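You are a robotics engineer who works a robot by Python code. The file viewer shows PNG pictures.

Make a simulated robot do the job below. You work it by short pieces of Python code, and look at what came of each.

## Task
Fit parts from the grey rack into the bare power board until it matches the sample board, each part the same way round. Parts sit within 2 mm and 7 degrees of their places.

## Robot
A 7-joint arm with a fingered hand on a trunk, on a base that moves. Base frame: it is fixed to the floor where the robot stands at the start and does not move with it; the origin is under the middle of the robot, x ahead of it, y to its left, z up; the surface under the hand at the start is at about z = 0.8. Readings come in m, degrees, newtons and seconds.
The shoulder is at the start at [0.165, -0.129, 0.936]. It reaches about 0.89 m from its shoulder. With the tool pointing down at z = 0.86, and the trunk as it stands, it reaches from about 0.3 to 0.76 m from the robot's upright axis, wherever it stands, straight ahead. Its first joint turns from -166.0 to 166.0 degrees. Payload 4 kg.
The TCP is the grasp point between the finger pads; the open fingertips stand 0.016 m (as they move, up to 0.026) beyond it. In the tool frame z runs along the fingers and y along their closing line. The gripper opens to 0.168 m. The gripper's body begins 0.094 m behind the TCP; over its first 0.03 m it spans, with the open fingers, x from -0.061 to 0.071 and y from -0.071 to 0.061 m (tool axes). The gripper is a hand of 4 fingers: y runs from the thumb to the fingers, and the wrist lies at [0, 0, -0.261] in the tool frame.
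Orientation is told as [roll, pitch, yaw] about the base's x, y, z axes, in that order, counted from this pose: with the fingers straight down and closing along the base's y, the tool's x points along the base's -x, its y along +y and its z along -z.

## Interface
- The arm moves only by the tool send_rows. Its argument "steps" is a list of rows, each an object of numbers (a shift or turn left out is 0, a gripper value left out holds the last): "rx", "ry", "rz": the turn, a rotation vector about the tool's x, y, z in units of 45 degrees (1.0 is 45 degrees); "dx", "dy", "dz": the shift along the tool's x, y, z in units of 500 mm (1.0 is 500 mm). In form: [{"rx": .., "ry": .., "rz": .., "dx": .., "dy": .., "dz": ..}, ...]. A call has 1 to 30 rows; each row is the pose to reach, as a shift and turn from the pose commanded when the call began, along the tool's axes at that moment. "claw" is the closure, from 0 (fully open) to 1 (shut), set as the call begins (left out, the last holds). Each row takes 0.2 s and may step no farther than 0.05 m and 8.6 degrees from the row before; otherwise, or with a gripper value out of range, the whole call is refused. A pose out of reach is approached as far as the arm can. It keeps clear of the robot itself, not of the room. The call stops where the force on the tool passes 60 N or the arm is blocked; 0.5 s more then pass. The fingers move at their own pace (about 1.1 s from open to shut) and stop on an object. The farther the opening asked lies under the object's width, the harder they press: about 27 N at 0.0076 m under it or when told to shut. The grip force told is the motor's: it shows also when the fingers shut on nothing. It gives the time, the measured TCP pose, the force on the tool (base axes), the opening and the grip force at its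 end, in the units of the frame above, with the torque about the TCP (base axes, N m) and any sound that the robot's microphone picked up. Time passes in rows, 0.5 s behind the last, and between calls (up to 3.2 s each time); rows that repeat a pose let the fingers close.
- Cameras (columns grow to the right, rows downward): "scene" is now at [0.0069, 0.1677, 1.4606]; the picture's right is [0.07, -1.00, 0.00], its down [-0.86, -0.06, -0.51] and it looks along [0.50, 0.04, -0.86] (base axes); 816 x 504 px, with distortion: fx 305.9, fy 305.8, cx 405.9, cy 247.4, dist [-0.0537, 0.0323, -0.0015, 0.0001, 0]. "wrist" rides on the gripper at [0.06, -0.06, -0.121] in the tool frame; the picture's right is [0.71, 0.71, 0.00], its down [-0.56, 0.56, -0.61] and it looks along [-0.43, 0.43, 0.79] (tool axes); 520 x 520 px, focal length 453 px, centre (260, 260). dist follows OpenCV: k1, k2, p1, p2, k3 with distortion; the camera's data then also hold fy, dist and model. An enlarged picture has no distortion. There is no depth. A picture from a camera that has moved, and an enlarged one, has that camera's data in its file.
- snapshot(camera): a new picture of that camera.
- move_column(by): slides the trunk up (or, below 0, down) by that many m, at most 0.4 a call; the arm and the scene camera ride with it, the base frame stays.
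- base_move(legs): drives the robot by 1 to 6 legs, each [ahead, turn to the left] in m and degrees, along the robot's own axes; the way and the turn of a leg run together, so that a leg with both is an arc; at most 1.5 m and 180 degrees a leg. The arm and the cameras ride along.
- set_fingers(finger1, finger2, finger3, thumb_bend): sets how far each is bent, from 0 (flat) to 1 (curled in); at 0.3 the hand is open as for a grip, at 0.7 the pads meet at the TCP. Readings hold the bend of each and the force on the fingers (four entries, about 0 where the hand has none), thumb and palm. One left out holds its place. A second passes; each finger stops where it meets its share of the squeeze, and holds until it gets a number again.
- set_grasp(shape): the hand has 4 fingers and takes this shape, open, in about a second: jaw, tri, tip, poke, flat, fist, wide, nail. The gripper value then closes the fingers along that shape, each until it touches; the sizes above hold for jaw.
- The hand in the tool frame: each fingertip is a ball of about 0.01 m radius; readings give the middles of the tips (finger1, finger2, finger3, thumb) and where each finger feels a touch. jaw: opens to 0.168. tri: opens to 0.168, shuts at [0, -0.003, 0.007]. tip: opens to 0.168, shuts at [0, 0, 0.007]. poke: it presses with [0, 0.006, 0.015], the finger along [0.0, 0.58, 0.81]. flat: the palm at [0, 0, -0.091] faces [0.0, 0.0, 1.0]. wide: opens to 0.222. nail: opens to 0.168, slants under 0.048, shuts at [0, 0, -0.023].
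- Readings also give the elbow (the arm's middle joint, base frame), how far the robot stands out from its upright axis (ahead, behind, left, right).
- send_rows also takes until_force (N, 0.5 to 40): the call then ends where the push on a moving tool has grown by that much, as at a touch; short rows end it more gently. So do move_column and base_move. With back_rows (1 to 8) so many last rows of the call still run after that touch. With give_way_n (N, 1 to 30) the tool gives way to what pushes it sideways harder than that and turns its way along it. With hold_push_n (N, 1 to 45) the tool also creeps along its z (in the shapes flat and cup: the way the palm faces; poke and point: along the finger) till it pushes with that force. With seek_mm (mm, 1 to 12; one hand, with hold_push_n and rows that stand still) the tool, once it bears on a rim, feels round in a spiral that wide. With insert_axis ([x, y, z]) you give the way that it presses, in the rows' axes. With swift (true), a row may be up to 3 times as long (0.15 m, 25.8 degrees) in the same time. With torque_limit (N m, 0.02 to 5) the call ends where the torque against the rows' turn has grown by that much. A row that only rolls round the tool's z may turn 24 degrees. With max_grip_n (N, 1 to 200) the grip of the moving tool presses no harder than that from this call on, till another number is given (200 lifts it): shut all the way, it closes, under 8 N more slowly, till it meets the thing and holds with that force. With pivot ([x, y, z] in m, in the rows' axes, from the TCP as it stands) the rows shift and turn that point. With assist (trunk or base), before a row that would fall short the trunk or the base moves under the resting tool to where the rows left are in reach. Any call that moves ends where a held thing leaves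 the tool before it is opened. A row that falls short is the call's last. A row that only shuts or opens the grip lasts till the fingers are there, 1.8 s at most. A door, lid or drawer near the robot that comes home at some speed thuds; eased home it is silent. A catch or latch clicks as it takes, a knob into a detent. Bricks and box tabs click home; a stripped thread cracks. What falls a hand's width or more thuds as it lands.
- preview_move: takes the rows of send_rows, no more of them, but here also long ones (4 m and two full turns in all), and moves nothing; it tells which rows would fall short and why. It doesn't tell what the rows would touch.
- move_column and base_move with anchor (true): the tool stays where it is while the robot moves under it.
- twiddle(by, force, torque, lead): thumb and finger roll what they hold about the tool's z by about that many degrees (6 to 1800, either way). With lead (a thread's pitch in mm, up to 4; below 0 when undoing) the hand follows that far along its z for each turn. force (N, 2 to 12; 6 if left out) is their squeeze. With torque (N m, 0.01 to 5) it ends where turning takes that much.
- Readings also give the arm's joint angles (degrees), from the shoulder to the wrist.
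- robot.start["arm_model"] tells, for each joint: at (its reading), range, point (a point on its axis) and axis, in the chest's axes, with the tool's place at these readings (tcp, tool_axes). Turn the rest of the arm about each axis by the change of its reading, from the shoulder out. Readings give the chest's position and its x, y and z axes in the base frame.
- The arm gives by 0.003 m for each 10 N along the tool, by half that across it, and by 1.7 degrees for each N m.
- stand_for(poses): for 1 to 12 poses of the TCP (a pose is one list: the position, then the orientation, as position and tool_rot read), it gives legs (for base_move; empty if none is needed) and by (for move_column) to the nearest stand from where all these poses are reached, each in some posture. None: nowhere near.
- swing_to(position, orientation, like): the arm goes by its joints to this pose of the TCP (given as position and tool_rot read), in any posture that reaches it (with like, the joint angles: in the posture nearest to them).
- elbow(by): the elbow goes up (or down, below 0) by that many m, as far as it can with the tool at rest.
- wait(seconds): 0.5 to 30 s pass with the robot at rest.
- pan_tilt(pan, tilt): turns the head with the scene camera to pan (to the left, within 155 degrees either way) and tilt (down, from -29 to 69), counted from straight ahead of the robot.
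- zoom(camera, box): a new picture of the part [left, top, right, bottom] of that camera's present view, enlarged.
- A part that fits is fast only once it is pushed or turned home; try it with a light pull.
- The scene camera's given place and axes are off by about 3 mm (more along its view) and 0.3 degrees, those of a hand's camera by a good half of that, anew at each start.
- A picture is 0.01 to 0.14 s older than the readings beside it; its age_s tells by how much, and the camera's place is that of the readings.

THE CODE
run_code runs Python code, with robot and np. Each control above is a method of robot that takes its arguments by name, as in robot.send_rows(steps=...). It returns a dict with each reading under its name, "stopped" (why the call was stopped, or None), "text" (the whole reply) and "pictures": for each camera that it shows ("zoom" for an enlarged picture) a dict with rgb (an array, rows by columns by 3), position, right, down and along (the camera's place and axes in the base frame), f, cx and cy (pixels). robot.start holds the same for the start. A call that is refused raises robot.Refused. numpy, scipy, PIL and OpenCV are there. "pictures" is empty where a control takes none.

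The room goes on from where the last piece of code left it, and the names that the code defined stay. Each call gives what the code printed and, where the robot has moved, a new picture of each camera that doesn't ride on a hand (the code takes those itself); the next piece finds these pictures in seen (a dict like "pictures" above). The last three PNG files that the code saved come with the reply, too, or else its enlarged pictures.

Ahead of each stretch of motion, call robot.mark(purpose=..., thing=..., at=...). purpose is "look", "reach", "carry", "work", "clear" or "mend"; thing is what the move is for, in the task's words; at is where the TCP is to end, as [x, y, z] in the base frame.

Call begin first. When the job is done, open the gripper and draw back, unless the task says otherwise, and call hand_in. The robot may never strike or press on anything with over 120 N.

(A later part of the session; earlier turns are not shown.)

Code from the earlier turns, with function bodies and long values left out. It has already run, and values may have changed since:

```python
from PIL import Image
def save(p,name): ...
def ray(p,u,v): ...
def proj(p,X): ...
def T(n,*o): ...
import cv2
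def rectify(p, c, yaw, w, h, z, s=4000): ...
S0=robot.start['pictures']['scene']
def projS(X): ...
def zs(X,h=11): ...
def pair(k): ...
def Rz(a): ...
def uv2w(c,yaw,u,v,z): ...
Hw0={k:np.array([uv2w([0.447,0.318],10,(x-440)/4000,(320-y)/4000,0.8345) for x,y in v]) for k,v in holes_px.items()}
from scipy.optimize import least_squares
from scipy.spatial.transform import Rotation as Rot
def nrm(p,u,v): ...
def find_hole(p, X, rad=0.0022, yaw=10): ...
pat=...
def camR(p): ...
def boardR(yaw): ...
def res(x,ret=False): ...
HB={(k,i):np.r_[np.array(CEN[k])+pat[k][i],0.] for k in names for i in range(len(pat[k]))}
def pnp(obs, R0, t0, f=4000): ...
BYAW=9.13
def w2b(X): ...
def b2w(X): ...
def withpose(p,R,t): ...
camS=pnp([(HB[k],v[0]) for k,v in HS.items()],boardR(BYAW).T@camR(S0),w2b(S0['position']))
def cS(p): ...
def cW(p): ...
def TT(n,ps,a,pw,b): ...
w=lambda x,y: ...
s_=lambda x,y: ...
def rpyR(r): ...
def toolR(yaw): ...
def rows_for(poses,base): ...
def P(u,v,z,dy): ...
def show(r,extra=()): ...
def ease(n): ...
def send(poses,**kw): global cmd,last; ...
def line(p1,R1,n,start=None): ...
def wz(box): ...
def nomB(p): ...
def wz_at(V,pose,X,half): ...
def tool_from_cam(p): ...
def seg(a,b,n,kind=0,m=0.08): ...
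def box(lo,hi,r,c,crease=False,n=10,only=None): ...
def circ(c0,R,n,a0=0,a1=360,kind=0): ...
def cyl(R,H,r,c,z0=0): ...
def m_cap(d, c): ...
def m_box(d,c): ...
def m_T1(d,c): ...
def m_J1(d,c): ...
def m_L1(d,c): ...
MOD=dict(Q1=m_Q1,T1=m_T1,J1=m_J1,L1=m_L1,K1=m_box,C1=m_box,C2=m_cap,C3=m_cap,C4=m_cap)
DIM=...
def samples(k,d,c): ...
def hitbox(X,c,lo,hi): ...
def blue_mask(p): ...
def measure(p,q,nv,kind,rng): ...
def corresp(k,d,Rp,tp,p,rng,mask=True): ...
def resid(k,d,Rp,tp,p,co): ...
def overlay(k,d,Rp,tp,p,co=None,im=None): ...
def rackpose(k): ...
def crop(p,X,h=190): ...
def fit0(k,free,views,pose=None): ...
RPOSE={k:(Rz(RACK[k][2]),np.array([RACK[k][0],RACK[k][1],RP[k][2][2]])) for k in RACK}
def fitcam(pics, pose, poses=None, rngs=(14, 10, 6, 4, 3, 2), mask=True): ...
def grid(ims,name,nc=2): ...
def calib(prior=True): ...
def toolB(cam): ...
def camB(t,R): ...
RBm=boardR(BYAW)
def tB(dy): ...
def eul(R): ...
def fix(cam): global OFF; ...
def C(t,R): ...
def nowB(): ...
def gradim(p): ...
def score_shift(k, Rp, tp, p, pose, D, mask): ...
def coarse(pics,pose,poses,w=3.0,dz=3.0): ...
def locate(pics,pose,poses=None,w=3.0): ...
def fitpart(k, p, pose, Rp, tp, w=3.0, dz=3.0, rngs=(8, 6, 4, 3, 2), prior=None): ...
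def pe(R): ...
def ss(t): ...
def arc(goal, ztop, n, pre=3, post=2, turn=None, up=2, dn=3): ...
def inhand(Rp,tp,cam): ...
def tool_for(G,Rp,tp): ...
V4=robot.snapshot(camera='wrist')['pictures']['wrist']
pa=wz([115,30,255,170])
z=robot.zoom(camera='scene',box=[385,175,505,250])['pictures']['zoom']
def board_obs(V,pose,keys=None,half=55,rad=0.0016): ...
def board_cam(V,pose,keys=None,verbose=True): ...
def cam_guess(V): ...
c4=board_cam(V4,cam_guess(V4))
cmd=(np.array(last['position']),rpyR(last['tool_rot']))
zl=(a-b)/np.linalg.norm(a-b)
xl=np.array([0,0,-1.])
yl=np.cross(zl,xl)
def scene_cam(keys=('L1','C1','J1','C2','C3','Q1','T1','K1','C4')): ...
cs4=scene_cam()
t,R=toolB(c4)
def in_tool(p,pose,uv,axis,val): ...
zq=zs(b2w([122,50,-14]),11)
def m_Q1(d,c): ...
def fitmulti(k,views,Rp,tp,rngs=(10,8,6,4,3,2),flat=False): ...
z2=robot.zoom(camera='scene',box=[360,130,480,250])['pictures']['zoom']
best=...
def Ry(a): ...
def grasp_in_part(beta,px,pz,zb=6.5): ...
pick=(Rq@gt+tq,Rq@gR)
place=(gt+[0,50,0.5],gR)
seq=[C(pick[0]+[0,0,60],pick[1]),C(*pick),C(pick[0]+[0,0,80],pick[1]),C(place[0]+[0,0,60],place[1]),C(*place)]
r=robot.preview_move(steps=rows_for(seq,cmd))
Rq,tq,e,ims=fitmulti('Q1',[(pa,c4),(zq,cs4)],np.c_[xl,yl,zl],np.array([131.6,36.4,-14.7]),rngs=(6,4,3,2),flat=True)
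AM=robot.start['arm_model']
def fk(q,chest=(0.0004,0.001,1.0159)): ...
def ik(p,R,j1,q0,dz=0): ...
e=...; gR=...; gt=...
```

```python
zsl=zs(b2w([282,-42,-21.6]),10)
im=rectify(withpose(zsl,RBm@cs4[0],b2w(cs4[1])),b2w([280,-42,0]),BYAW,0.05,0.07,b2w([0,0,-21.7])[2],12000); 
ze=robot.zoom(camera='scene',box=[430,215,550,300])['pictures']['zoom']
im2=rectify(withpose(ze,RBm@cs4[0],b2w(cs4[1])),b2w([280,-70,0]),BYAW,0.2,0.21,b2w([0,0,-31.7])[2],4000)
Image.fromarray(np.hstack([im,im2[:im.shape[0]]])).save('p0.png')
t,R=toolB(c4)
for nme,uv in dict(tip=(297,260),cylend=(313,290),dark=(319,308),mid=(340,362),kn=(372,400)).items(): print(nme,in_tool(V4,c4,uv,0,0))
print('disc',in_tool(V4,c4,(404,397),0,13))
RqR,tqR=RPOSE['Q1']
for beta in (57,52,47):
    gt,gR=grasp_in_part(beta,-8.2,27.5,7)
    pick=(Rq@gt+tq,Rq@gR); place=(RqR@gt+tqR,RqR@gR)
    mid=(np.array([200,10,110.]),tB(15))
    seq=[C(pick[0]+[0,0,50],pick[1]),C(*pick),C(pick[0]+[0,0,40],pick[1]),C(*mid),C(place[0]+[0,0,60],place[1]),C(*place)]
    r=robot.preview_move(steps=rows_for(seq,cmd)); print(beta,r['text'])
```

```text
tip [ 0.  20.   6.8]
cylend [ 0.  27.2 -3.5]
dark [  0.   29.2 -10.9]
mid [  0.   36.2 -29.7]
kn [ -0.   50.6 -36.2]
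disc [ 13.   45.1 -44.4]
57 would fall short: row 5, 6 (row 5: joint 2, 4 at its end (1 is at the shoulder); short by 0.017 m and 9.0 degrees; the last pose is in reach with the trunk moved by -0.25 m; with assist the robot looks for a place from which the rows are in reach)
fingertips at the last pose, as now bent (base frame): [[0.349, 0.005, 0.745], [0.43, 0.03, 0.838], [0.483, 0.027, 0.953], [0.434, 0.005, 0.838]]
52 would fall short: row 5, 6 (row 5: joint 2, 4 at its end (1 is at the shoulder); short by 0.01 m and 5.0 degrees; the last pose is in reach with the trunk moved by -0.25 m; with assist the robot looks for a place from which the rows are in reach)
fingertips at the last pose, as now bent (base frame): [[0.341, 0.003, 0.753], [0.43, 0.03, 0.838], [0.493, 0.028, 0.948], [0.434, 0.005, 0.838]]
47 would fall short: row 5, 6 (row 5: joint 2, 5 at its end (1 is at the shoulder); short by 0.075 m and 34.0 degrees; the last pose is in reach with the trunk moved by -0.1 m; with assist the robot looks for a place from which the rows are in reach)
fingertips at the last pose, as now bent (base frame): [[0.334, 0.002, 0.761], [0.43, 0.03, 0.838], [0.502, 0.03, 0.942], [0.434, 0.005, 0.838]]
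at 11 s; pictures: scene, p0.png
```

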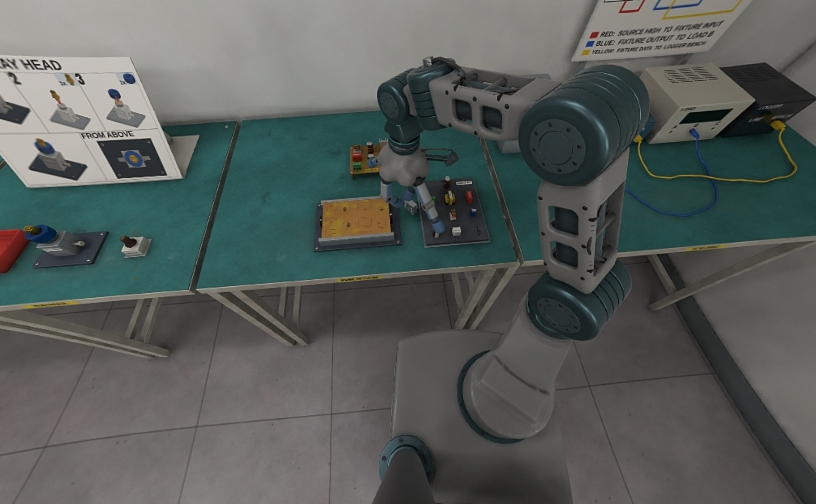

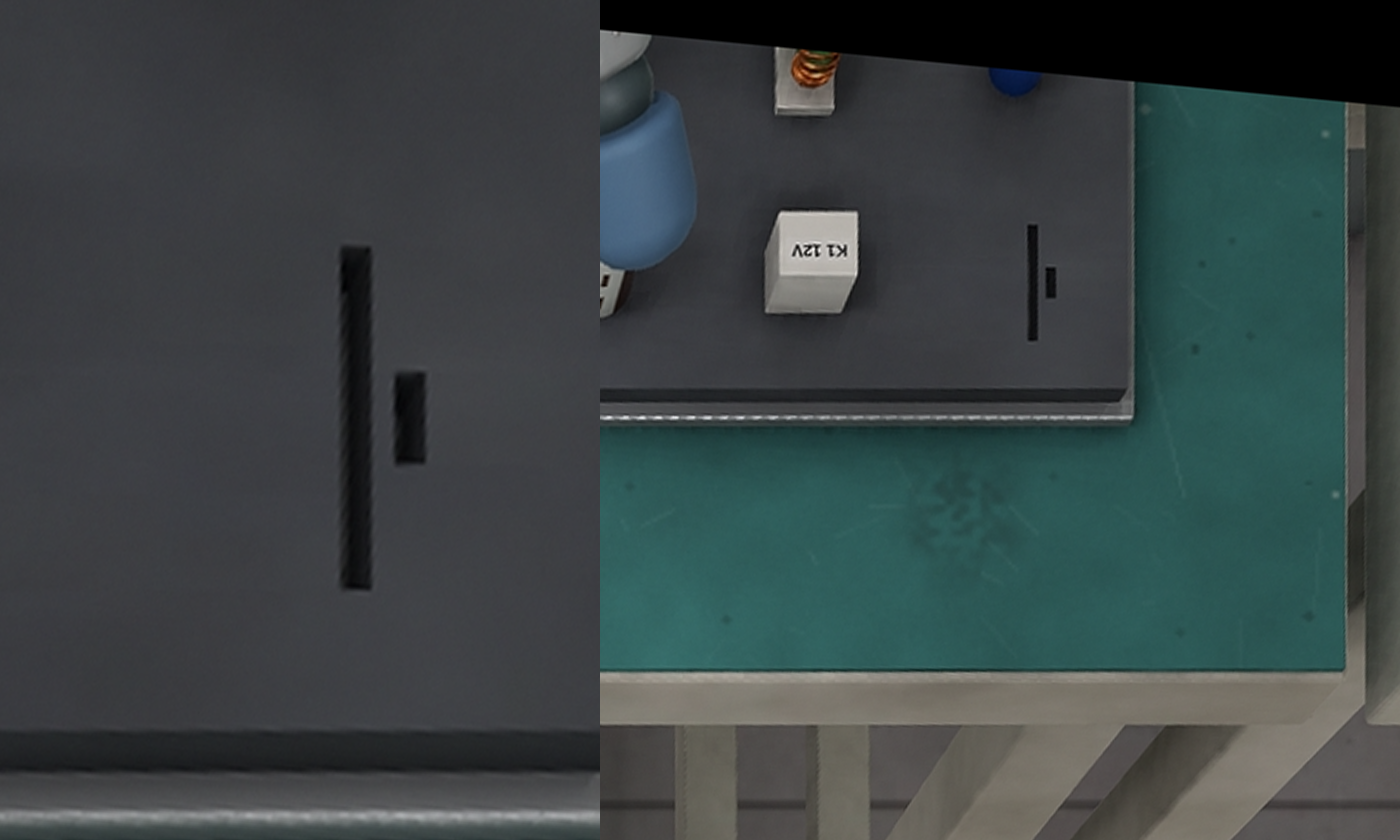

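```python
gt,gR=grasp_in_part(58,-8,27.5,7)
pick=(Rq@gt+tq,Rq@gR)
Rs_,ts_=Rz(180),np.array([47,50,4.3]); stand=(Rs_@gt+ts_,Rs_@gR)
gt0,gR0=grasp_in_part(0,0,27,7); up=(Rs_@gt0+ts_,Rs_@gR0)
seq=[C(pick[0]+[0,0,40],pick[1]),C(*pick),C(pick[0]+[0,0,25],pick[1]),C(np.array([100,55,70.]),tB(60)),C(stand[0]+[0,0,30],stand[1]),C(*stand),C(*up),C(up[0]+[0,0,20],up[1]),C(np.array([20,50,55.]),tB(0)),C(np.array([0,51,34.]),tB(-90))]
r=robot.preview_move(steps=rows_for(seq[:6],cmd)); print(r['text'])
r=robot.preview_move(steps=rows_for(seq,cmd)); print(r['text'])
print(pick[0],stand[0],up[0])
for j1 in (60,45,30,15):
    q,e=ik(b2w(stand[0]),RBm@stand[1],j1,[-70,10,100,-50,60,-100]); print(q.round(0),round(e,1),fk(q)[2][3:6].round(2).tolist())
```

```text
every row is in reach
fingertips at the last pose, as now bent (base frame): [[0.508, 0.173, 0.77], [0.483, 0.253, 0.864], [0.487, 0.304, 0.979], [0.508, 0.257, 0.864]]
every row is in reach
fingertips at the last pose, as now bent (base frame): [[0.468, 0.432, 0.879], [0.5, 0.312, 0.859], [0.508, 0.187, 0.878], [0.475, 0.308, 0.859]]
[112.8416  61.2876  -0.7784] [60.9363 49.     35.5094] [47.  49.  38.3]
[  60.  -75.   49.   86.  -62.   18. -139.] 0.0 [[0.36, -0.09, 1.16], [0.53, -0.04, 1.03], [0.53, 0.03, 1.01]]
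[  45.  -57.   42.  102.  -62.   16. -147.] 0.0 [[0.38, -0.07, 1.19], [0.53, -0.04, 1.04], [0.53, 0.03, 1.01]]
[  30.  -38.   37.  113.  -62.   16. -155.] 0.0 [[0.39, -0.06, 1.2], [0.52, -0.04, 1.04], [0.53, 0.03, 1.01]]
[  15.  -16.   33.  121.  -63.   20. -162.] 0.0 [[0.4, -0.04, 1.21], [0.52, -0.04, 1.04], [0.53, 0.03, 1.01]]
at 11 s; pictures: scene
```

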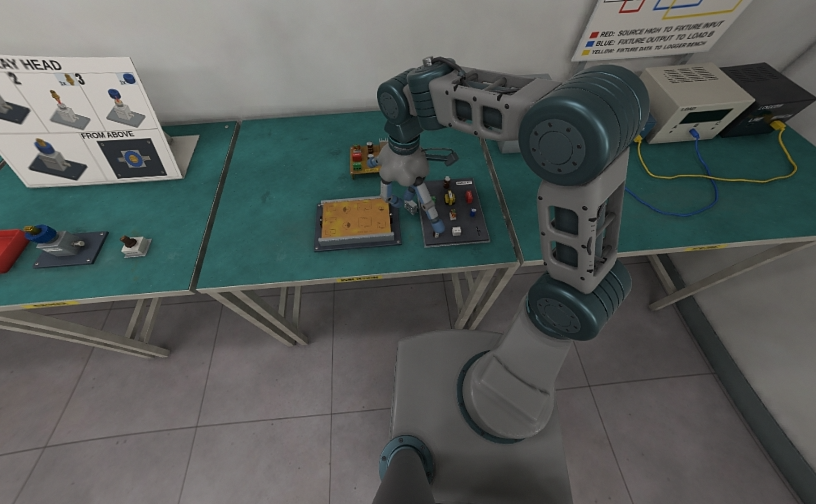

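```python
robot.mark(purpose='mend',thing='heat sink Q1',at=list(map(float,b2w(pick[0]))))
r=robot.set_fingers(finger1=0.05,finger2=0.63,finger3=0.635,thumb_bend=0.63); show(r,('bend',))
pre=pick[0]-pick[1][:,2]*24
r=send(line(*C(pre,pick[1]),8),max_grip_n=12); show(r,('bend',))
V5=robot.snapshot(camera='wrist')['pictures']['wrist']; save(V5,'w.png')
pn=cam_guess(V5)
pq=wz_at(V5,pn,tq+Rq[:,2]*17,75)
QP={'Q1':(Rq,tq)}
c5,e,ims=locate({'Q1':pq},pn,QP); print(e,pn[1],c5[1]); fix(c5); print(pre,eul(pick[1])); save(dict(rgb=ims[0]),'p0.png')
```

```text
{'stopped': None, 'time': 12.7, 'position': [0.4706, 0.2067, 0.893], 'tool_rot': [1.2, -1.0, 43.2], 'ft_force': [0.0, 0.0, -0.5], 'ft_torque': [0.01, 0.02, 0.02], 'finger_gap': 0.1171, 'gripper_force': 0.1, 'fingertips': [[0.1276, -0.0006, -0.0162], [0.0002, 0.0247, 0.0072], [-0.0704, -0.0001, 0.014], [0.0001, -0.0245, 0.0071]], 'finger forces': [0.1, 0.0, 0.1, 0.1, 0.1, 0.0], 'joint angles': [33.0, -79.3, 20.3, 96.3, -2.4, 62.3, -84.7], 'chest position': [0.0004, -0.0, 1.0168], 'bend': [0.0, 0.63, 0.41, 0.63]}
{'stopped': None, 'time': 15.7, 'position': [0.5241, 0.2087, 0.8504], 'tool_rot': [0.1, 32.0, 43.9], 'ft_force': [0.0, 0.8, -0.3], 'ft_torque': [-0.02, 0.02, -0.01], 'finger_gap': 0.1192, 'gripper_force': 0.1, 'fingertips': [[0.128, 0.0005, -0.018], [0.0002, 0.0247, 0.0072], [-0.0275, 0.0003, 0.0097], [0.0001, -0.0245, 0.0071]], 'finger forces': [0.1, 0.0, 0.0, 0.1, 0.0, 0.0], 'joint angles': [8.9, -46.4, 55.9, 52.1, -14.0, 104.1, -81.9], 'chest position': [-0.0003, -0.001, 1.0092], 'bend': [0.0, 0.63, 0.61, 0.63]}
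0.25404842061840577 [146.2188 116.5567 153.5261] [148.3406 116.3485 154.5084]
tool [105.74  71.93  20.24] [ 0.36 31.83 34.82] off [-0.57 -2.72  4.19] [ 0.41  0.04 -0.53]
[105.5447  71.7041  19.5748] [ 0.     32.     35.0118]
at 16 s; pictures: scene, w.png, p0.png
```

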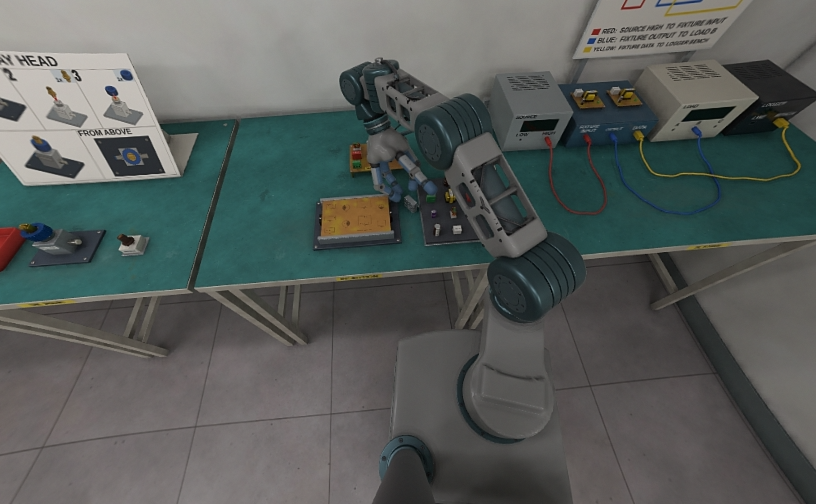

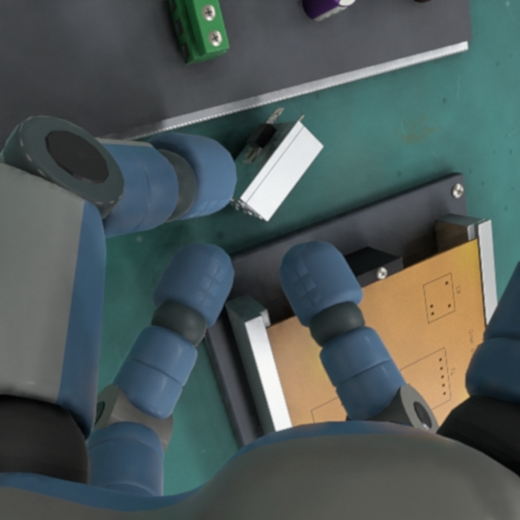

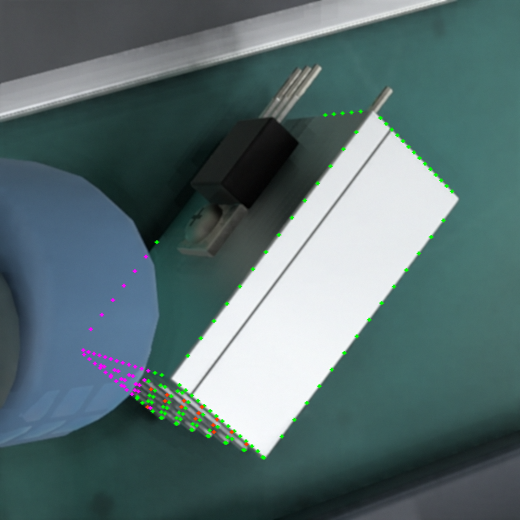

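```python
V5b=robot.snapshot(camera='wrist')['pictures']['wrist']
d=np.abs(V5b['rgb'].astype(int)-V5['rgb']).sum(2); print(d.mean(),(d>60).sum())
im=V5b['rgb'].copy()
Rc,tc=camB(np.zeros(3),np.eye(3)); q=withpose(V5b,Rc,tc)
for X in last['fingertips'][1:]:
    X=np.array(X)*1000;u,v=proj(q,X); rr=453*10/((X-tc)@Rc[:,2]); cv2.circle(im,(int(u),int(v)),int(rr),(255,255,0),1)
save(dict(rgb=cv2.resize(im,(1040,1040))),'w.png')
```

```text
10.828613165680473 0
at 16 s; pictures: w.png
```

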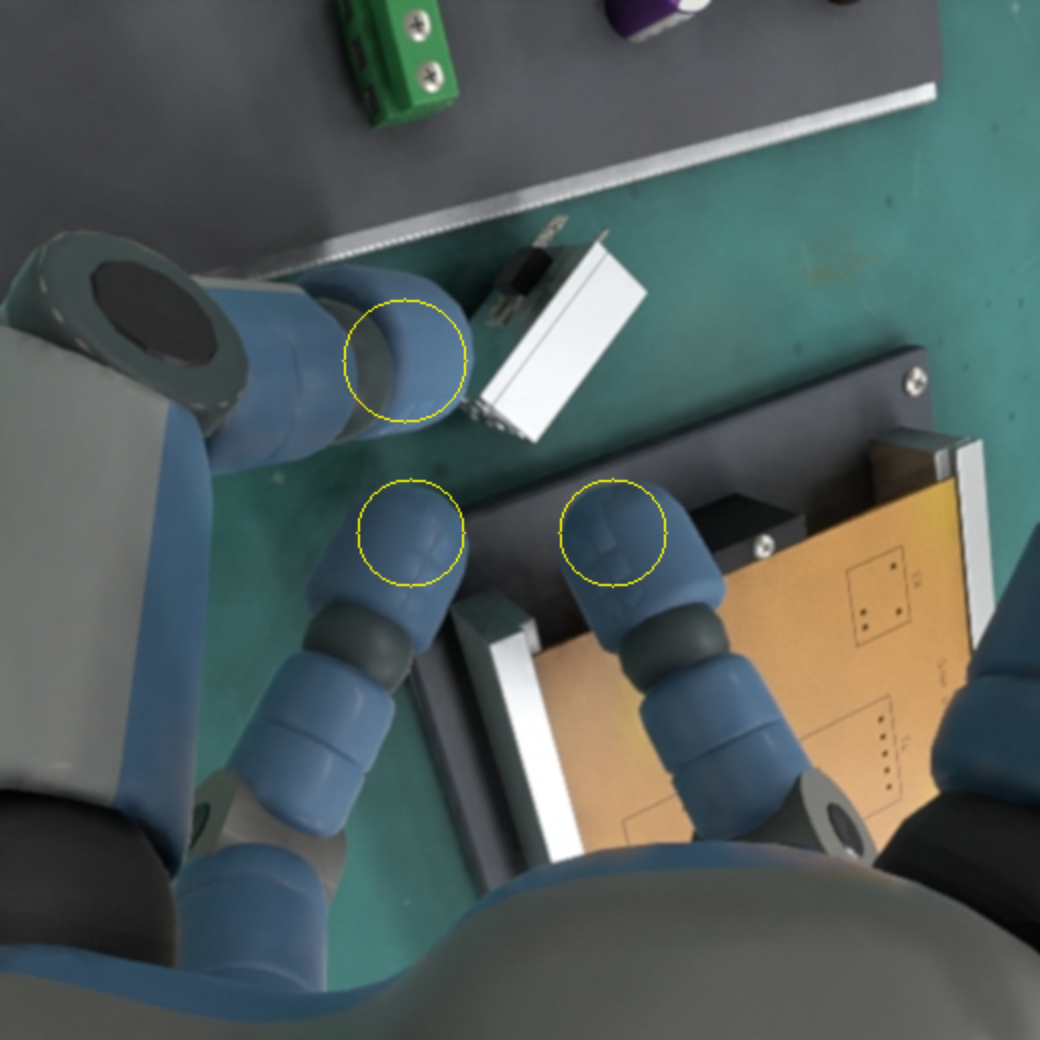

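```python
def fitcam2(pics,holes,pose,poses,rngs=(8,6,4,3,2)):
    R0_,t0=pose; piv=t0+R0_[:,2]*170
    def un(x):
        dR=Rot.from_rotvec(x[:3]).as_matrix(); return dR@R0_,piv+dR@(t0-piv)+x[3:]
    X=np.array([o[0] for o in holes]).reshape(-1,3);n=np.array([o[1] for o in holes]).reshape(-1,2)
    def rh(x):
        R,t=un(x);q=(X-t)@R;return ((q[:,:2]/q[:,2:]-n)*3000).ravel()
    x=np.zeros(6)
    for rng in rngs:
        cs={k:corresp(k,DIM[k],*poses[k],withpose(p,*un(x)),rng,k!='C4') for k,p in pics.items()}
        s=least_squares(lambda x:np.concatenate([rh(x)]+[resid(k,DIM[k],*poses[k],withpose(p,*un(x)),cs[k])*0.6 for k,p in pics.items()]),x,x_scale=[1e-3]*3+[.1]*3,loss='cauchy',f_scale=max(0.7,rng/6)); x=s.x
    return un(x),np.median(abs(s.fun)),[overlay(k,DIM[k],*poses[k],withpose(p,*un(x)),cs[k]) for k,p in pics.items()]
ho=board_obs(V5,c5,['K1','T1'],rad=0.002); print(len(ho),[ (o[3]-o[0])[:2].round(1) for o in ho])
pj=wz_at(V5,c5,[176,62,-10],45)
c5,e,ims=fitcam2({'Q1':pq,'J1':pj},ho,c5,dict(RPOSE,**QP),rngs=(12,8,6,4,3,2)); print(e,c5[1]); fix(c5); grid(ims,'p0.png')
gt,gR=grasp_in_part(58,-9,28,7); pick=(Rq@gt+tq,Rq@gR); print(pick[0])
```

```text
9 [array([-0.9, -0.6]), array([-0.8, -0.6]), array([-0.9, -0.7]), array([-0.8, -0.7]), array([-1.5, -0.8]), array([-1.4, -0.7]), array([-1.4, -0.7]), array([-1.3, -0.7]), array([-1.2, -0.7])]
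0.3627710362727452 [147.2064 115.7023 154.1125]
tool [105.46  71.5   19.51] [-0.04 31.94 34.66] off [-1.04 -2.5   3.45] [ 0.08 -0.13 -0.47]
[112.5548  61.6971   0.2216]
at 16 s; pictures: p0.png
```

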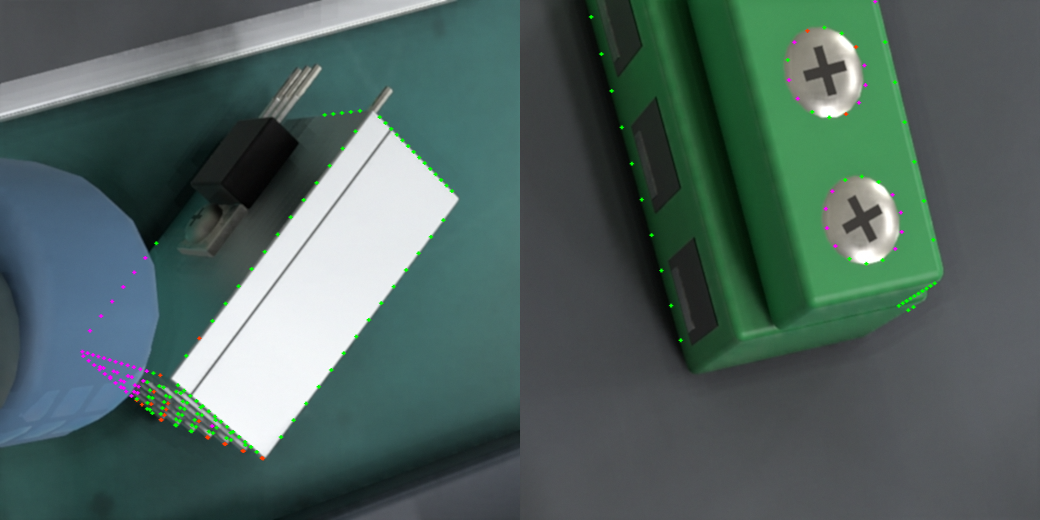

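```python
r=robot.set_fingers(finger3=0.655); show(r,('bend',))
r=send(line(*C(*pick),5),until_force=4); show(r,('bend',))
V6=robot.snapshot(camera='wrist')['pictures']['wrist']; save(V6,'w.png')
pn=camB(*nowB())
pq=wz_at(V6,pn,tq+Rq[:,2]*17,75); pj=wz_at(V6,pn,[176,62,-10],45)
d=coarse({'Q1':pq},pn,QP,3,1); pn=(pn[0],pn[1]-d)
ho=board_obs(V6,pn,['K1','T1'],rad=0.002); print(len(ho))
c6,e,ims=fitcam2({'Q1':pq},ho,pn,dict(RPOSE,**QP)); print(e); t,R=fix(c6); grid(ims,'p0.png',1)
for X in r['fingertips'][1:]:
    Xb=t+R@np.array(X)*1000; print(Xb.round(1),(Rq.T@(Xb-tq)).round(1))
```

```text
{'stopped': None, 'time': 16.6, 'position': [0.5241, 0.2088, 0.8505], 'tool_rot': [0.1, 31.9, 43.9], 'ft_force': [-0.6, 0.7, -0.3], 'ft_torque': [0.0, -0.03, 0.01], 'finger_gap': 0.1192, 'gripper_force': 0.0, 'fingertips': [[0.128, 0.0005, -0.018], [0.0002, 0.0247, 0.0072], [-0.0202, 0.0005, 0.0075], [0.0001, -0.0245, 0.0071]], 'finger forces': [0.0, 0.1, 0.0, 0.0, 0.1, 0.0], 'joint angles': [8.9, -46.5, 55.9, 52.1, -14.0, 104.1, -81.8], 'chest position': [-0.0004, -0.0011, 1.0092], 'bend': [0.0, 0.63, 0.65, 0.63]}
{'stopped': None, 'time': 18.3, 'position': [0.5162, 0.1992, 0.8335], 'tool_rot': [0.0, 32.0, 44.5], 'ft_force': [0.6, 0.1, 0.3], 'ft_torque': [0.01, 0.01, -0.02], 'finger_gap': 0.1192, 'gripper_force': 0.0, 'fingertips': [[0.128, 0.0005, -0.018], [0.0002, 0.0247, 0.0072], [-0.0202, 0.0005, 0.0075], [0.0001, -0.0245, 0.0071]], 'finger forces': [0.0, 0.0, 0.1, 0.0, 0.0, 0.1], 'joint angles': [13.7, -51.6, 57.3, 53.6, -17.9, 101.4, -78.0], 'chest position': [-0.0005, -0.0011, 1.0092], 'bend': [0.0, 0.63, 0.65, 0.63]}
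5
0.2060802070120192
tool [113.05  62.04   1.09] [-0.24 31.87 35.16] off [-0.63 -2.94  4.32] [ 0.03 -0.37 -0.19]
[95.2 44.5 -5. ] [-9.7 25.1 27.6]
[105.1  72.6 -15.9] [ 1.2  0.9 44.9]
[135.3  73.1  -4.8] [ -9.9 -24.1  28. ]
at 18 s; pictures: scene, w.png, p0.png
```

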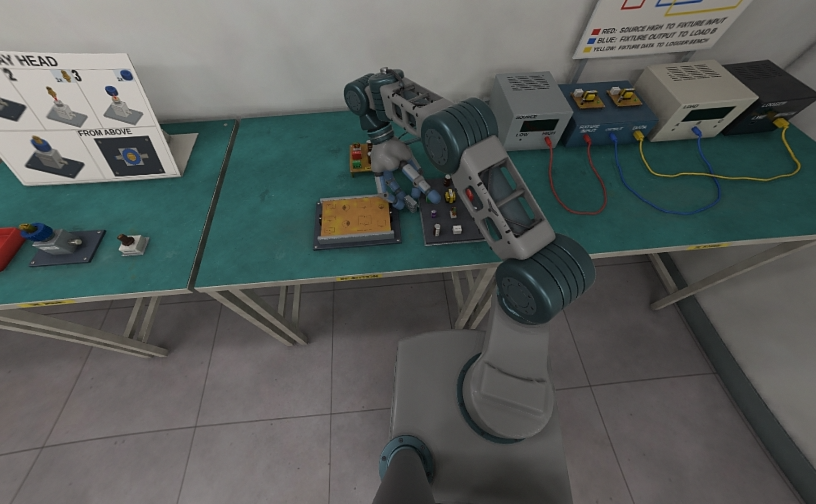

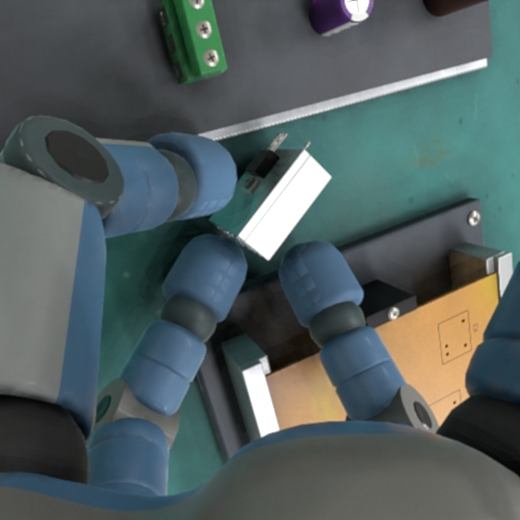

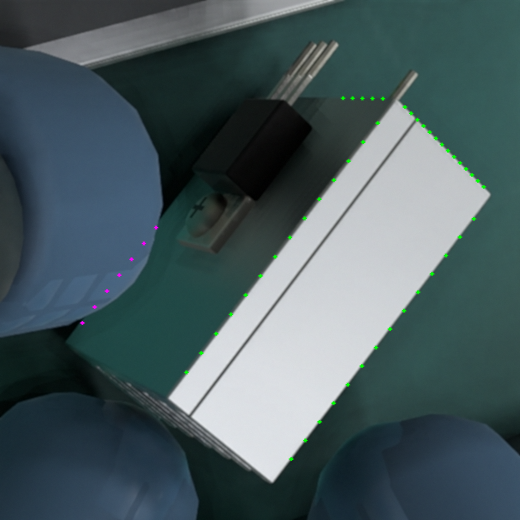

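```python
r=robot.set_fingers(finger2=0.71,thumb_bend=0.71); show(r,('bend',))
camT=camB(np.zeros(3),np.eye(3))
G=inhand(Rq,tq,c6)
def look_hand(k,G,half=75,w=2.5,dz=2,zc=None):
    V=robot.snapshot(camera='wrist')['pictures']['wrist']
    p=wz_at(V,camT,G[1]+G[0][:,2]*(zc if zc is not None else DIM[k]['H']*0.45),half)
    R_,t_,e,im=fitpart(k,p,camT,*G,w=w,dz=dz)
    print('in hand',t_.round(2),'turn',np.degrees(Rot.from_matrix(R_@G[0].T).as_rotvec()).round(2),'moved',(t_-G[1]).round(2),'e',round(e,2))
    return (R_,t_),im,V,p
G1,im1,_,_=look_hand('Q1',G)
if r['gripper_force']>4 or max(r['finger forces'])>4:
    t,R=nowB()
    r=send(line(*C(t+[0,0,12],R),4)); show(r,('bend',))
    G2,im2,V7,_=look_hand('Q1',G1)
    grid([im1,im2,V7['rgb']],'p0.png')
```

```text
{'stopped': None, 'time': 19.6, 'position': [0.5162, 0.1992, 0.8334], 'tool_rot': [0.0, 32.0, 44.4], 'ft_force': [0.0, -0.3, -0.5], 'ft_torque': [0.0, 0.0, -0.02], 'finger_gap': 0.1165, 'gripper_force': 4.5, 'fingertips': [[0.128, 0.0005, -0.018], [0.0, 0.0216, 0.01], [-0.0202, 0.0005, 0.0075], [0.0006, -0.0055, 0.0048]], 'finger forces': [0.1, 4.3, 0.1, 0.0, 4.4, 0.0], 'joint angles': [13.7, -51.6, 57.3, 53.6, -17.8, 101.4, -78.0], 'chest position': [-0.0005, -0.0011, 1.0092], 'bend': [0.0, 0.63, 0.65, 0.71]}
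in hand [21.31 -2.96 28.51] turn [ 2.77  8.12 -7.69] moved [ 2.73 -2.77 -1.65] e 0.39
{'stopped': None, 'time': 20.9, 'position': [0.5169, 0.1988, 0.8447], 'tool_rot': [0.0, 31.9, 44.5], 'ft_force': [-0.1, 0.0, 0.8], 'ft_torque': [0.02, -0.01, -0.04], 'finger_gap': 0.1163, 'gripper_force': 3.0, 'fingertips': [[0.128, 0.0005, -0.018], [0.0004, 0.024, 0.0106], [-0.0202, 0.0005, 0.0075], [0.0004, -0.0039, 0.0041]], 'finger forces': [0.0, 3.1, 0.1, 0.0, 3.1, 0.1], 'joint angles': [12.5, -50.4, 55.2, 54.9, -16.7, 102.2, -79.2], 'chest position': [-0.0005, -0.0011, 1.0092], 'bend': [0.0, 0.62, 0.65, 0.73]}
in hand [20.93 -0.89 27.98] turn [-1.44  1.67 -4.25] moved [-0.38  2.07 -0.54] e 0.42
at 21 s; pictures: scene, p0.png
```

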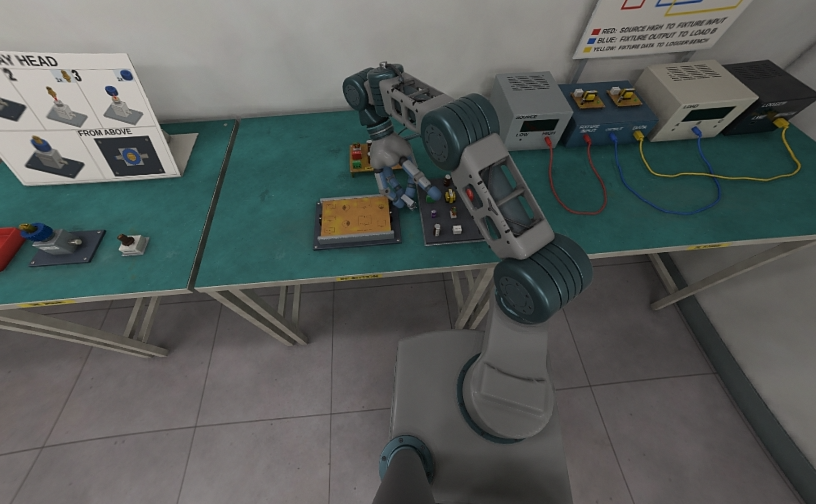

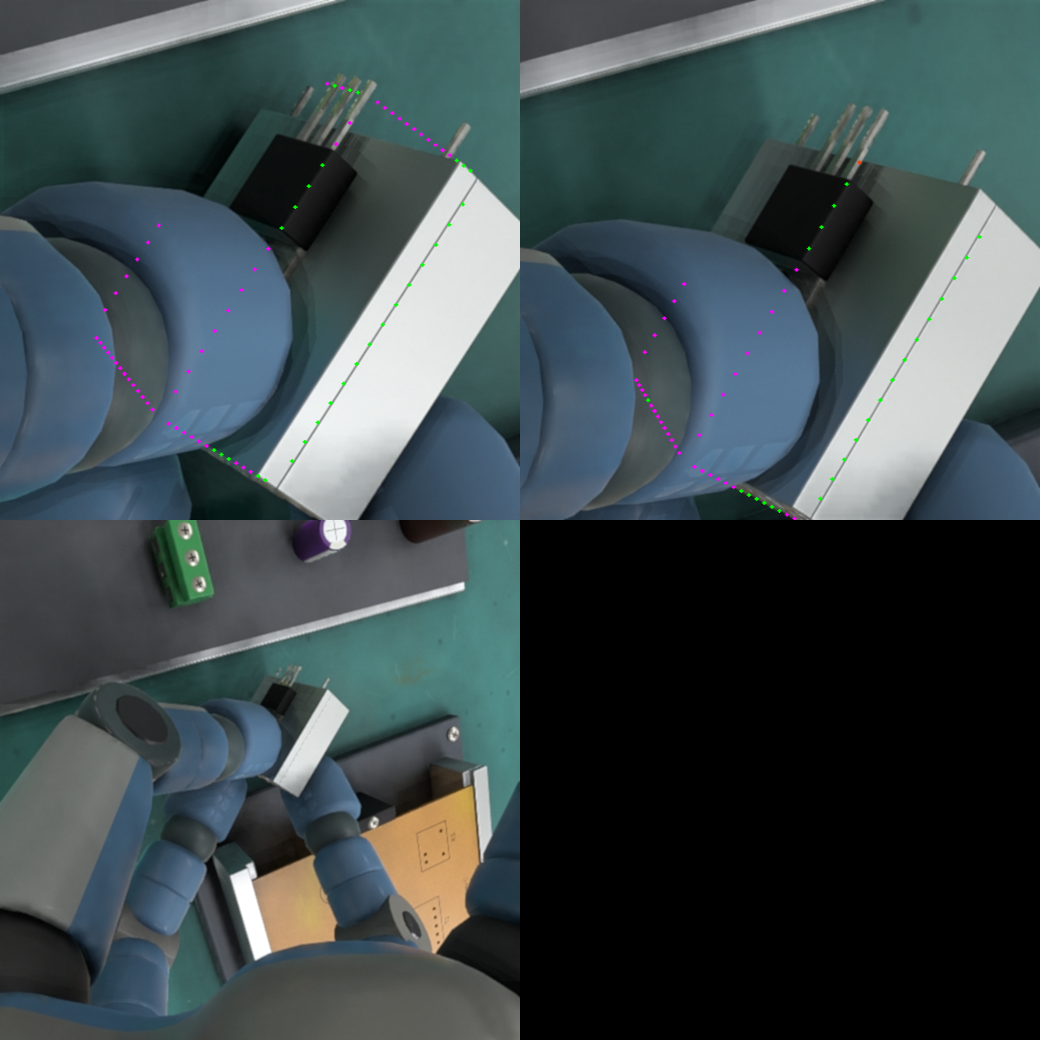

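```python
Gg=(G[0],G[1]+[0,9,0])
G2,im2,V7,p7=look_hand('Q1',Gg,half=85,w=4,dz=4)
zq=zs(b2w([115,50,0]),16)
Image.fromarray(np.hstack([im2[:504],zq['rgb']])).save('p0.png')
print(np.degrees(Rot.from_matrix(G2[0]@G[0].T).as_rotvec()))
for X in last['fingertips'][1:]: print((G2[0].T@(np.array(X)*1000-G2[1])).round(1))
print(last['text'])
```

```text
in hand [16.83 12.   40.57] turn [11.85 -0.54  1.88] moved [-1.76  3.18 10.4 ] e 0.4
[11.847  -0.544   1.8751]
[-18.2   6.4  30.6]
[ -5.4 -16.5  47.9]
[-18.4 -22.3  31.9]
time: 20.9
position: [0.5169, 0.1988, 0.8447]
tool_rot: [0.0, 31.9, 44.5]
ft_force: [-0.1, 0.0, 0.8]
ft_torque: [0.02, -0.01, -0.04]
finger_gap: 0.1163
gripper_force: 3.0
shape: fingers
bend: [0.0, 0.62, 0.65, 0.73]
finger forces: [0.0, 3.1, 0.1, 0.0, 3.1, 0.1]
fingertips: [[0.128, 0.0005, -0.018], [0.0004, 0.024, 0.0106], [-0.0202, 0.0005, 0.0075], [0.0004, -0.0039, 0.0041]]
touch: [-, [0.0, 0.0168, 0.0093], -, [0.0012, 0.0, 0.0078]]
joint angles: [12.5, -50.4, 55.2, 54.9, -16.7, 102.2, -79.2]
elbow: [0.4083, 0.1084, 1.1271]
joints allow a turn about the tool's z of: [260.0, -130.0]
trunk travel left (down, up): [-0.494, 0.096]
robot x, y, heading: [-0.0022, 0.004, 0.1]
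stands out: [0.675, 0.255, 0.359, 0.267]
chest position: [-0.0005, -0.0011, 1.0092]
chest axes: [[1.0, 0.0, 0.0], [0.0, 1.0, -0.0001], [0.0, 0.0001, 1.0]]
head pan, tilt: [4.0, 59.6]
at 21 s; pictures: p0.png
```

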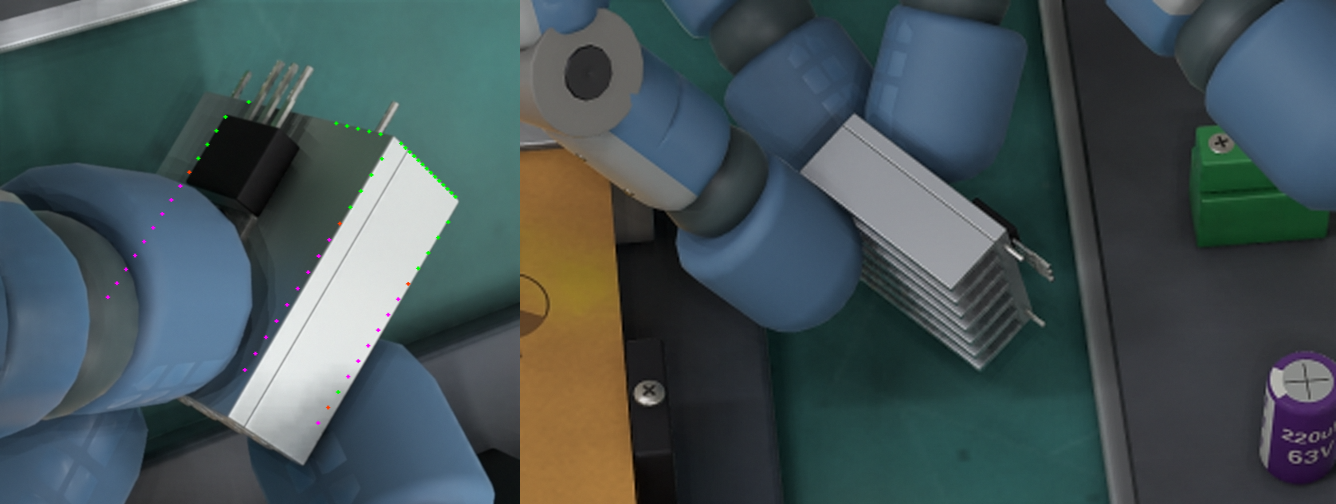

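```python
def pose_from_pts(p,cam,pts,G0):
    q=withpose(p,*cam);X=np.array([a for a,b in pts],float);U=np.array([b for a,b in pts],float)
    un=lambda x:(Rot.from_rotvec(x[:3]).as_matrix()@G0[0],G0[1]+x[3:])
    s=least_squares(lambda x:(proj(q,X@un(x)[0].T+un(x)[1])-U).ravel(),np.zeros(6),x_scale=[.01]*3+[1]*3); print('rms',np.sqrt(np.mean(s.fun**2)))
    return un(s.x)
Gg=pose_from_pts(p7,camT,[((-17,-6,0),(397,137)),((-17,8,0),(458,201)),((-17,-6,35),(229,416)),((-17,8,35),(305,465)),((17,-6,0),(210,92))],G)
R_,t_,e,im=fitpart('Q1',p7,camT,*Gg,w=0,rngs=(5,4,3,2)); G2=(R_,t_); print(t_,e)
print(np.degrees(Rot.from_matrix(G2[0]@G[0].T).as_rotvec()))
for X in last['fingertips'][1:]+[[0.0, 0.0168, 0.0093],[0.0012, 0.0, 0.0078]]: print((G2[0].T@(np.array(X)*1000-G2[1])).round(1))
t,R=nowB()
cor=np.array([[x,y,z] for x in(-17,17) for y in(-6,8) for z in (0,35)]); print(((cor@G2[0].T+G2[1])@R.T+t).round(1))
save(dict(rgb=im),'p0.png')
```

```text
rms 1.1439719272711726
[18.8602  5.0328 29.1603] 0.038756804704866574
[16.4117 -2.7652  2.996 ]
[-9.2 14.2 27.6]
[ 6.1 -8.  43.8]
[ -7.  -14.4  28.2]
[-8.1  7.  27.8]
[-5.6 -9.6 25.9]
[[128.4  33.9  16.2]
 [105.3  60.1  17.4]
 [118.2  25.   12.5]
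 [ 95.1  51.2  13.7]
 [134.6  40.8 -16.5]
 [111.4  67.  -15.3]
 [124.4  31.9 -20.3]
 [101.2  58.1 -19.1]]
at 21 s; pictures: p0.png
```

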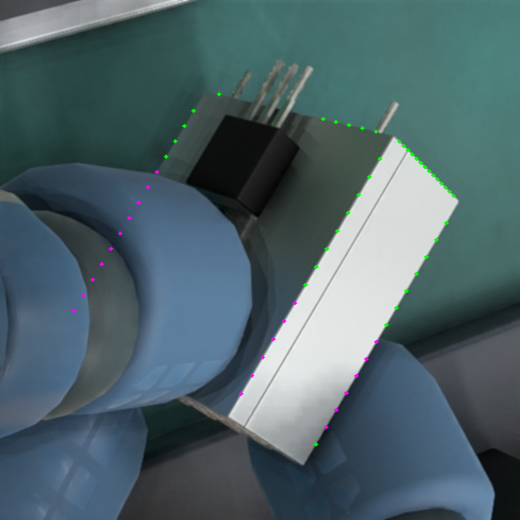

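```python
r=robot.set_fingers(finger1=0.565); show(r,('bend',)); last=r
print([l for l in r['text'].split('\n') if l.startswith('touch')])
G3,im,V8,p8=look_hand('Q1',G2,half=85,w=0)
grid([im,V8['rgb']],'p0.png')
```

```text
{'stopped': None, 'time': 22.2, 'position': [0.5169, 0.1988, 0.8446], 'tool_rot': [0.0, 31.9, 44.5], 'ft_force': [0.3, 0.1, 0.2], 'ft_torque': [-0.01, 0.01, -0.02], 'finger_gap': 0.0931, 'gripper_force': 4.0, 'fingertips': [[0.1078, 0.0006, -0.0003], [-0.0003, 0.0236, 0.0125], [-0.0202, 0.0005, 0.0075], [-0.0003, -0.0042, 0.0036]], 'finger forces': [0.0, 3.8, 0.2, 0.0, 3.8, 0.0], 'joint angles': [12.5, -50.4, 55.2, 54.8, -16.7, 102.2, -79.2], 'chest position': [-0.0004, -0.0011, 1.0092], 'bend': [0.18, 0.62, 0.65, 0.73]}
['touch: [-, [0.0001, 0.0158, 0.0098], -, [0.0, 0.0018, 0.0061]]']
in hand [18.59  3.62 27.95] turn [ 4.23 -5.61  3.25] moved [-0.27 -1.42 -1.21] e 0.4
at 22 s; pictures: scene, p0.png
```

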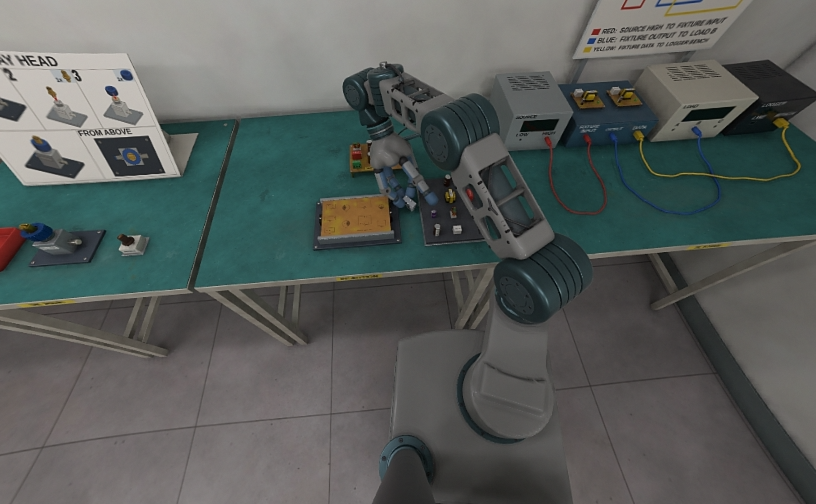

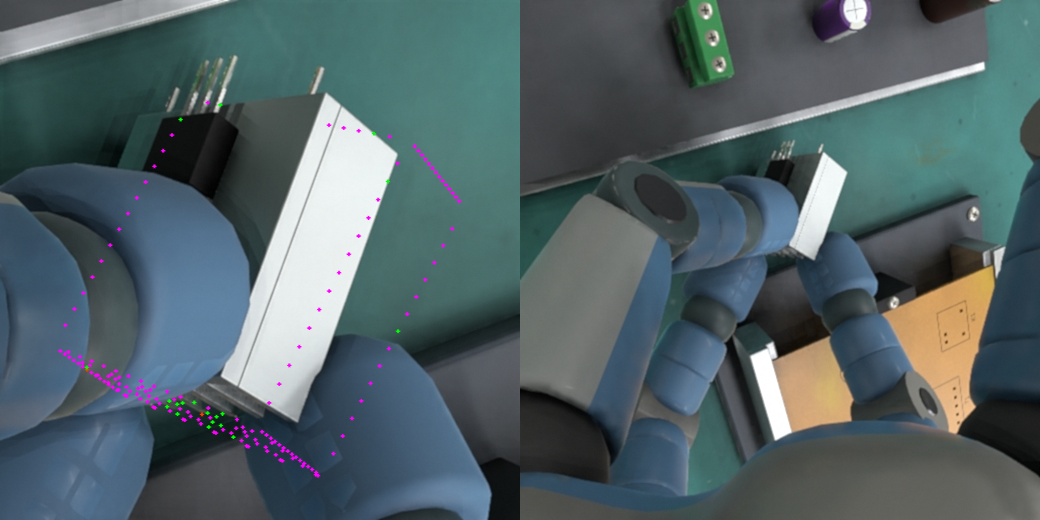

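```python
Gg=pose_from_pts(p8,camT,[((-17,-6,0),(326,93)),((-17,8,0),(397,153)),((-17,-6,35),(222,376)),((-17,8,35),(298,424)),((17,-6,0),(137,115))],G2)
R_,t_,e,im=fitpart('Q1',p8,camT,*Gg,w=0,rngs=(5,4,3,2)); G3=(R_,t_); print(t_,e)
print(np.degrees(Rot.from_matrix(G3[0]@G[0].T).as_rotvec()),np.degrees(Rot.from_matrix(G3[0]@G2[0].T).as_rotvec()))
for X in last['fingertips'][1:]+[[0.0001, 0.0158, 0.0098],[0.0, 0.0018, 0.0061]]: print((G3[0].T@(np.array(X)*1000-G3[1])).round(1))
t,R=nowB(); print(((cor@G3[0].T+G3[1])@R.T+t).round(1))
V9=robot.snapshot(camera='wrist')['pictures']['wrist']
zq=zs(b2w([115,50,0]),16)
Image.fromarray(np.hstack([im[:504],zq['rgb']])).save('p0.png'); save(V9,'w.png')
```

```text
rms 1.1533958871763106
[11.9734  0.523  37.536 ] 0.07905107153312643
[ 15.6246 -15.5379  -1.8768] [ -0.2431 -11.9273  -6.6204]
[-11.5  15.7  30.5]
[ 4.2 -7.8 43.1]
[-12.2 -13.5  31.5]
[-12.1   7.5  30.7]
[-11.9  -7.   30.7]
[[134.5  35.6   4.9]
 [109.8  58.8  13.6]
 [124.5  26.2   1.7]
 [ 99.8  49.5  10.3]
 [134.1  47.1 -27.1]
 [109.4  70.3 -18.4]
 [124.2  37.7 -30.3]
 [ 99.5  61.  -21.7]]
at 22 s; pictures: p0.png, w.png
```

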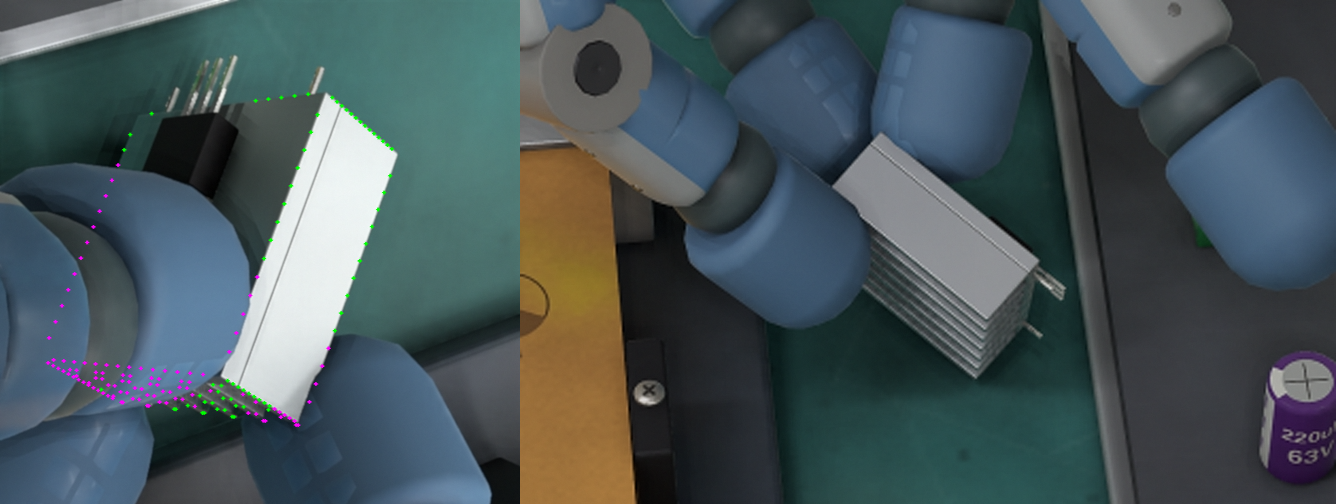

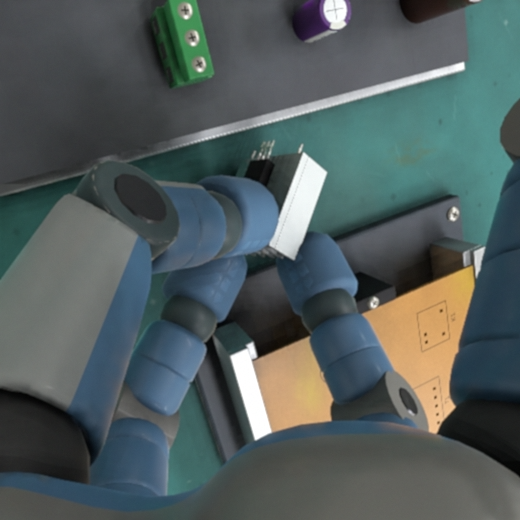

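```python
G4,im,V9,p9=look_hand('Q1',G3,half=85,w=1.5,dz=1)
t,R=nowB(); Rp=R@G4[0]; tp=t+R@G4[1]
Pl=np.array([-12,1,31.]); K=tp+Rp@[17,8,0]; K2=tp+Rp@[17,8,35]; print(K,K2)
best=min(np.arange(-25,25,0.25),key=lambda a:abs((Rot.from_rotvec(Rp[:,1]*np.radians(a)).apply(K2-K))[2]))
Pw=tp+Rp@Pl; Pn=K+Rot.from_rotvec(Rp[:,1]*np.radians(best)).apply(Pw-K); d=Pn-Pw; d[2]+=min(0,-31.2-K[2]); print(best,d)
save(dict(rgb=im),'p1.png')
if np.linalg.norm(d)<16:
    r=send(line(*C(t+d,R),4),until_force=3); show(r,('bend',))
    Va=robot.snapshot(camera='wrist')['pictures']['wrist']
    r=robot.set_fingers(finger2=0.59,thumb_bend=0.62); show(r,('bend',)); last=r
    Vb=robot.snapshot(camera='wrist')['pictures']['wrist']
    grid([Va['rgb'],Vb['rgb']],'p0.png')
```

```text
in hand [11.98  0.51 37.54] turn [ 0.02  0.01 -0.01] moved [ 0.   -0.01  0.01] e 0.09
[124.1791  37.7157 -30.3213] [ 99.4657  60.9495 -21.6939]
14.75 [-4.5906  7.2109 -7.6386]
{'stopped': None, 'time': 23.3, 'position': [0.5226, 0.2063, 0.8381], 'tool_rot': [0.1, 32.0, 44.5], 'ft_force': [-0.4, -0.3, -0.4], 'ft_torque': [-0.04, 0.0, 0.0], 'finger_gap': 0.0854, 'gripper_force': 3.0, 'fingertips': [[0.1002, -0.0003, 0.0035], [-0.0003, 0.0236, 0.0125], [-0.0202, 0.0005, 0.0075], [0.0001, -0.0055, 0.0038]], 'finger forces': [0.1, 3.5, 0.0, 0.0, 3.4, 0.0], 'joint angles': [10.6, -48.1, 57.6, 52.1, -16.9, 102.7, -79.4], 'chest position': [-0.0003, -0.001, 1.0092], 'bend': [0.25, 0.62, 0.65, 0.74]}
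{'stopped': None, 'time': 24.6, 'position': [0.5224, 0.2062, 0.8381], 'tool_rot': [0.0, 32.0, 44.4], 'ft_force': [0.1, 0.1, -0.6], 'ft_torque': [-0.01, 0.02, -0.01], 'finger_gap': 0.064, 'gripper_force': 0.1, 'fingertips': [[0.0736, -0.0004, 0.0129], [-0.0001, 0.032, 0.0108], [-0.0202, 0.0005, 0.0075], [-0.0001, -0.0243, 0.0064]], 'finger forces': [0.0, 0.2, 0.0, 0.0, 0.1, 0.0], 'joint angles': [10.8, -48.3, 57.6, 52.1, -17.0, 102.6, -79.2], 'chest position': [-0.0004, -0.0011, 1.0092], 'bend': [0.38, 0.58, 0.65, 0.62]}
at 25 s; pictures: scene, p1.png, p0.png
```

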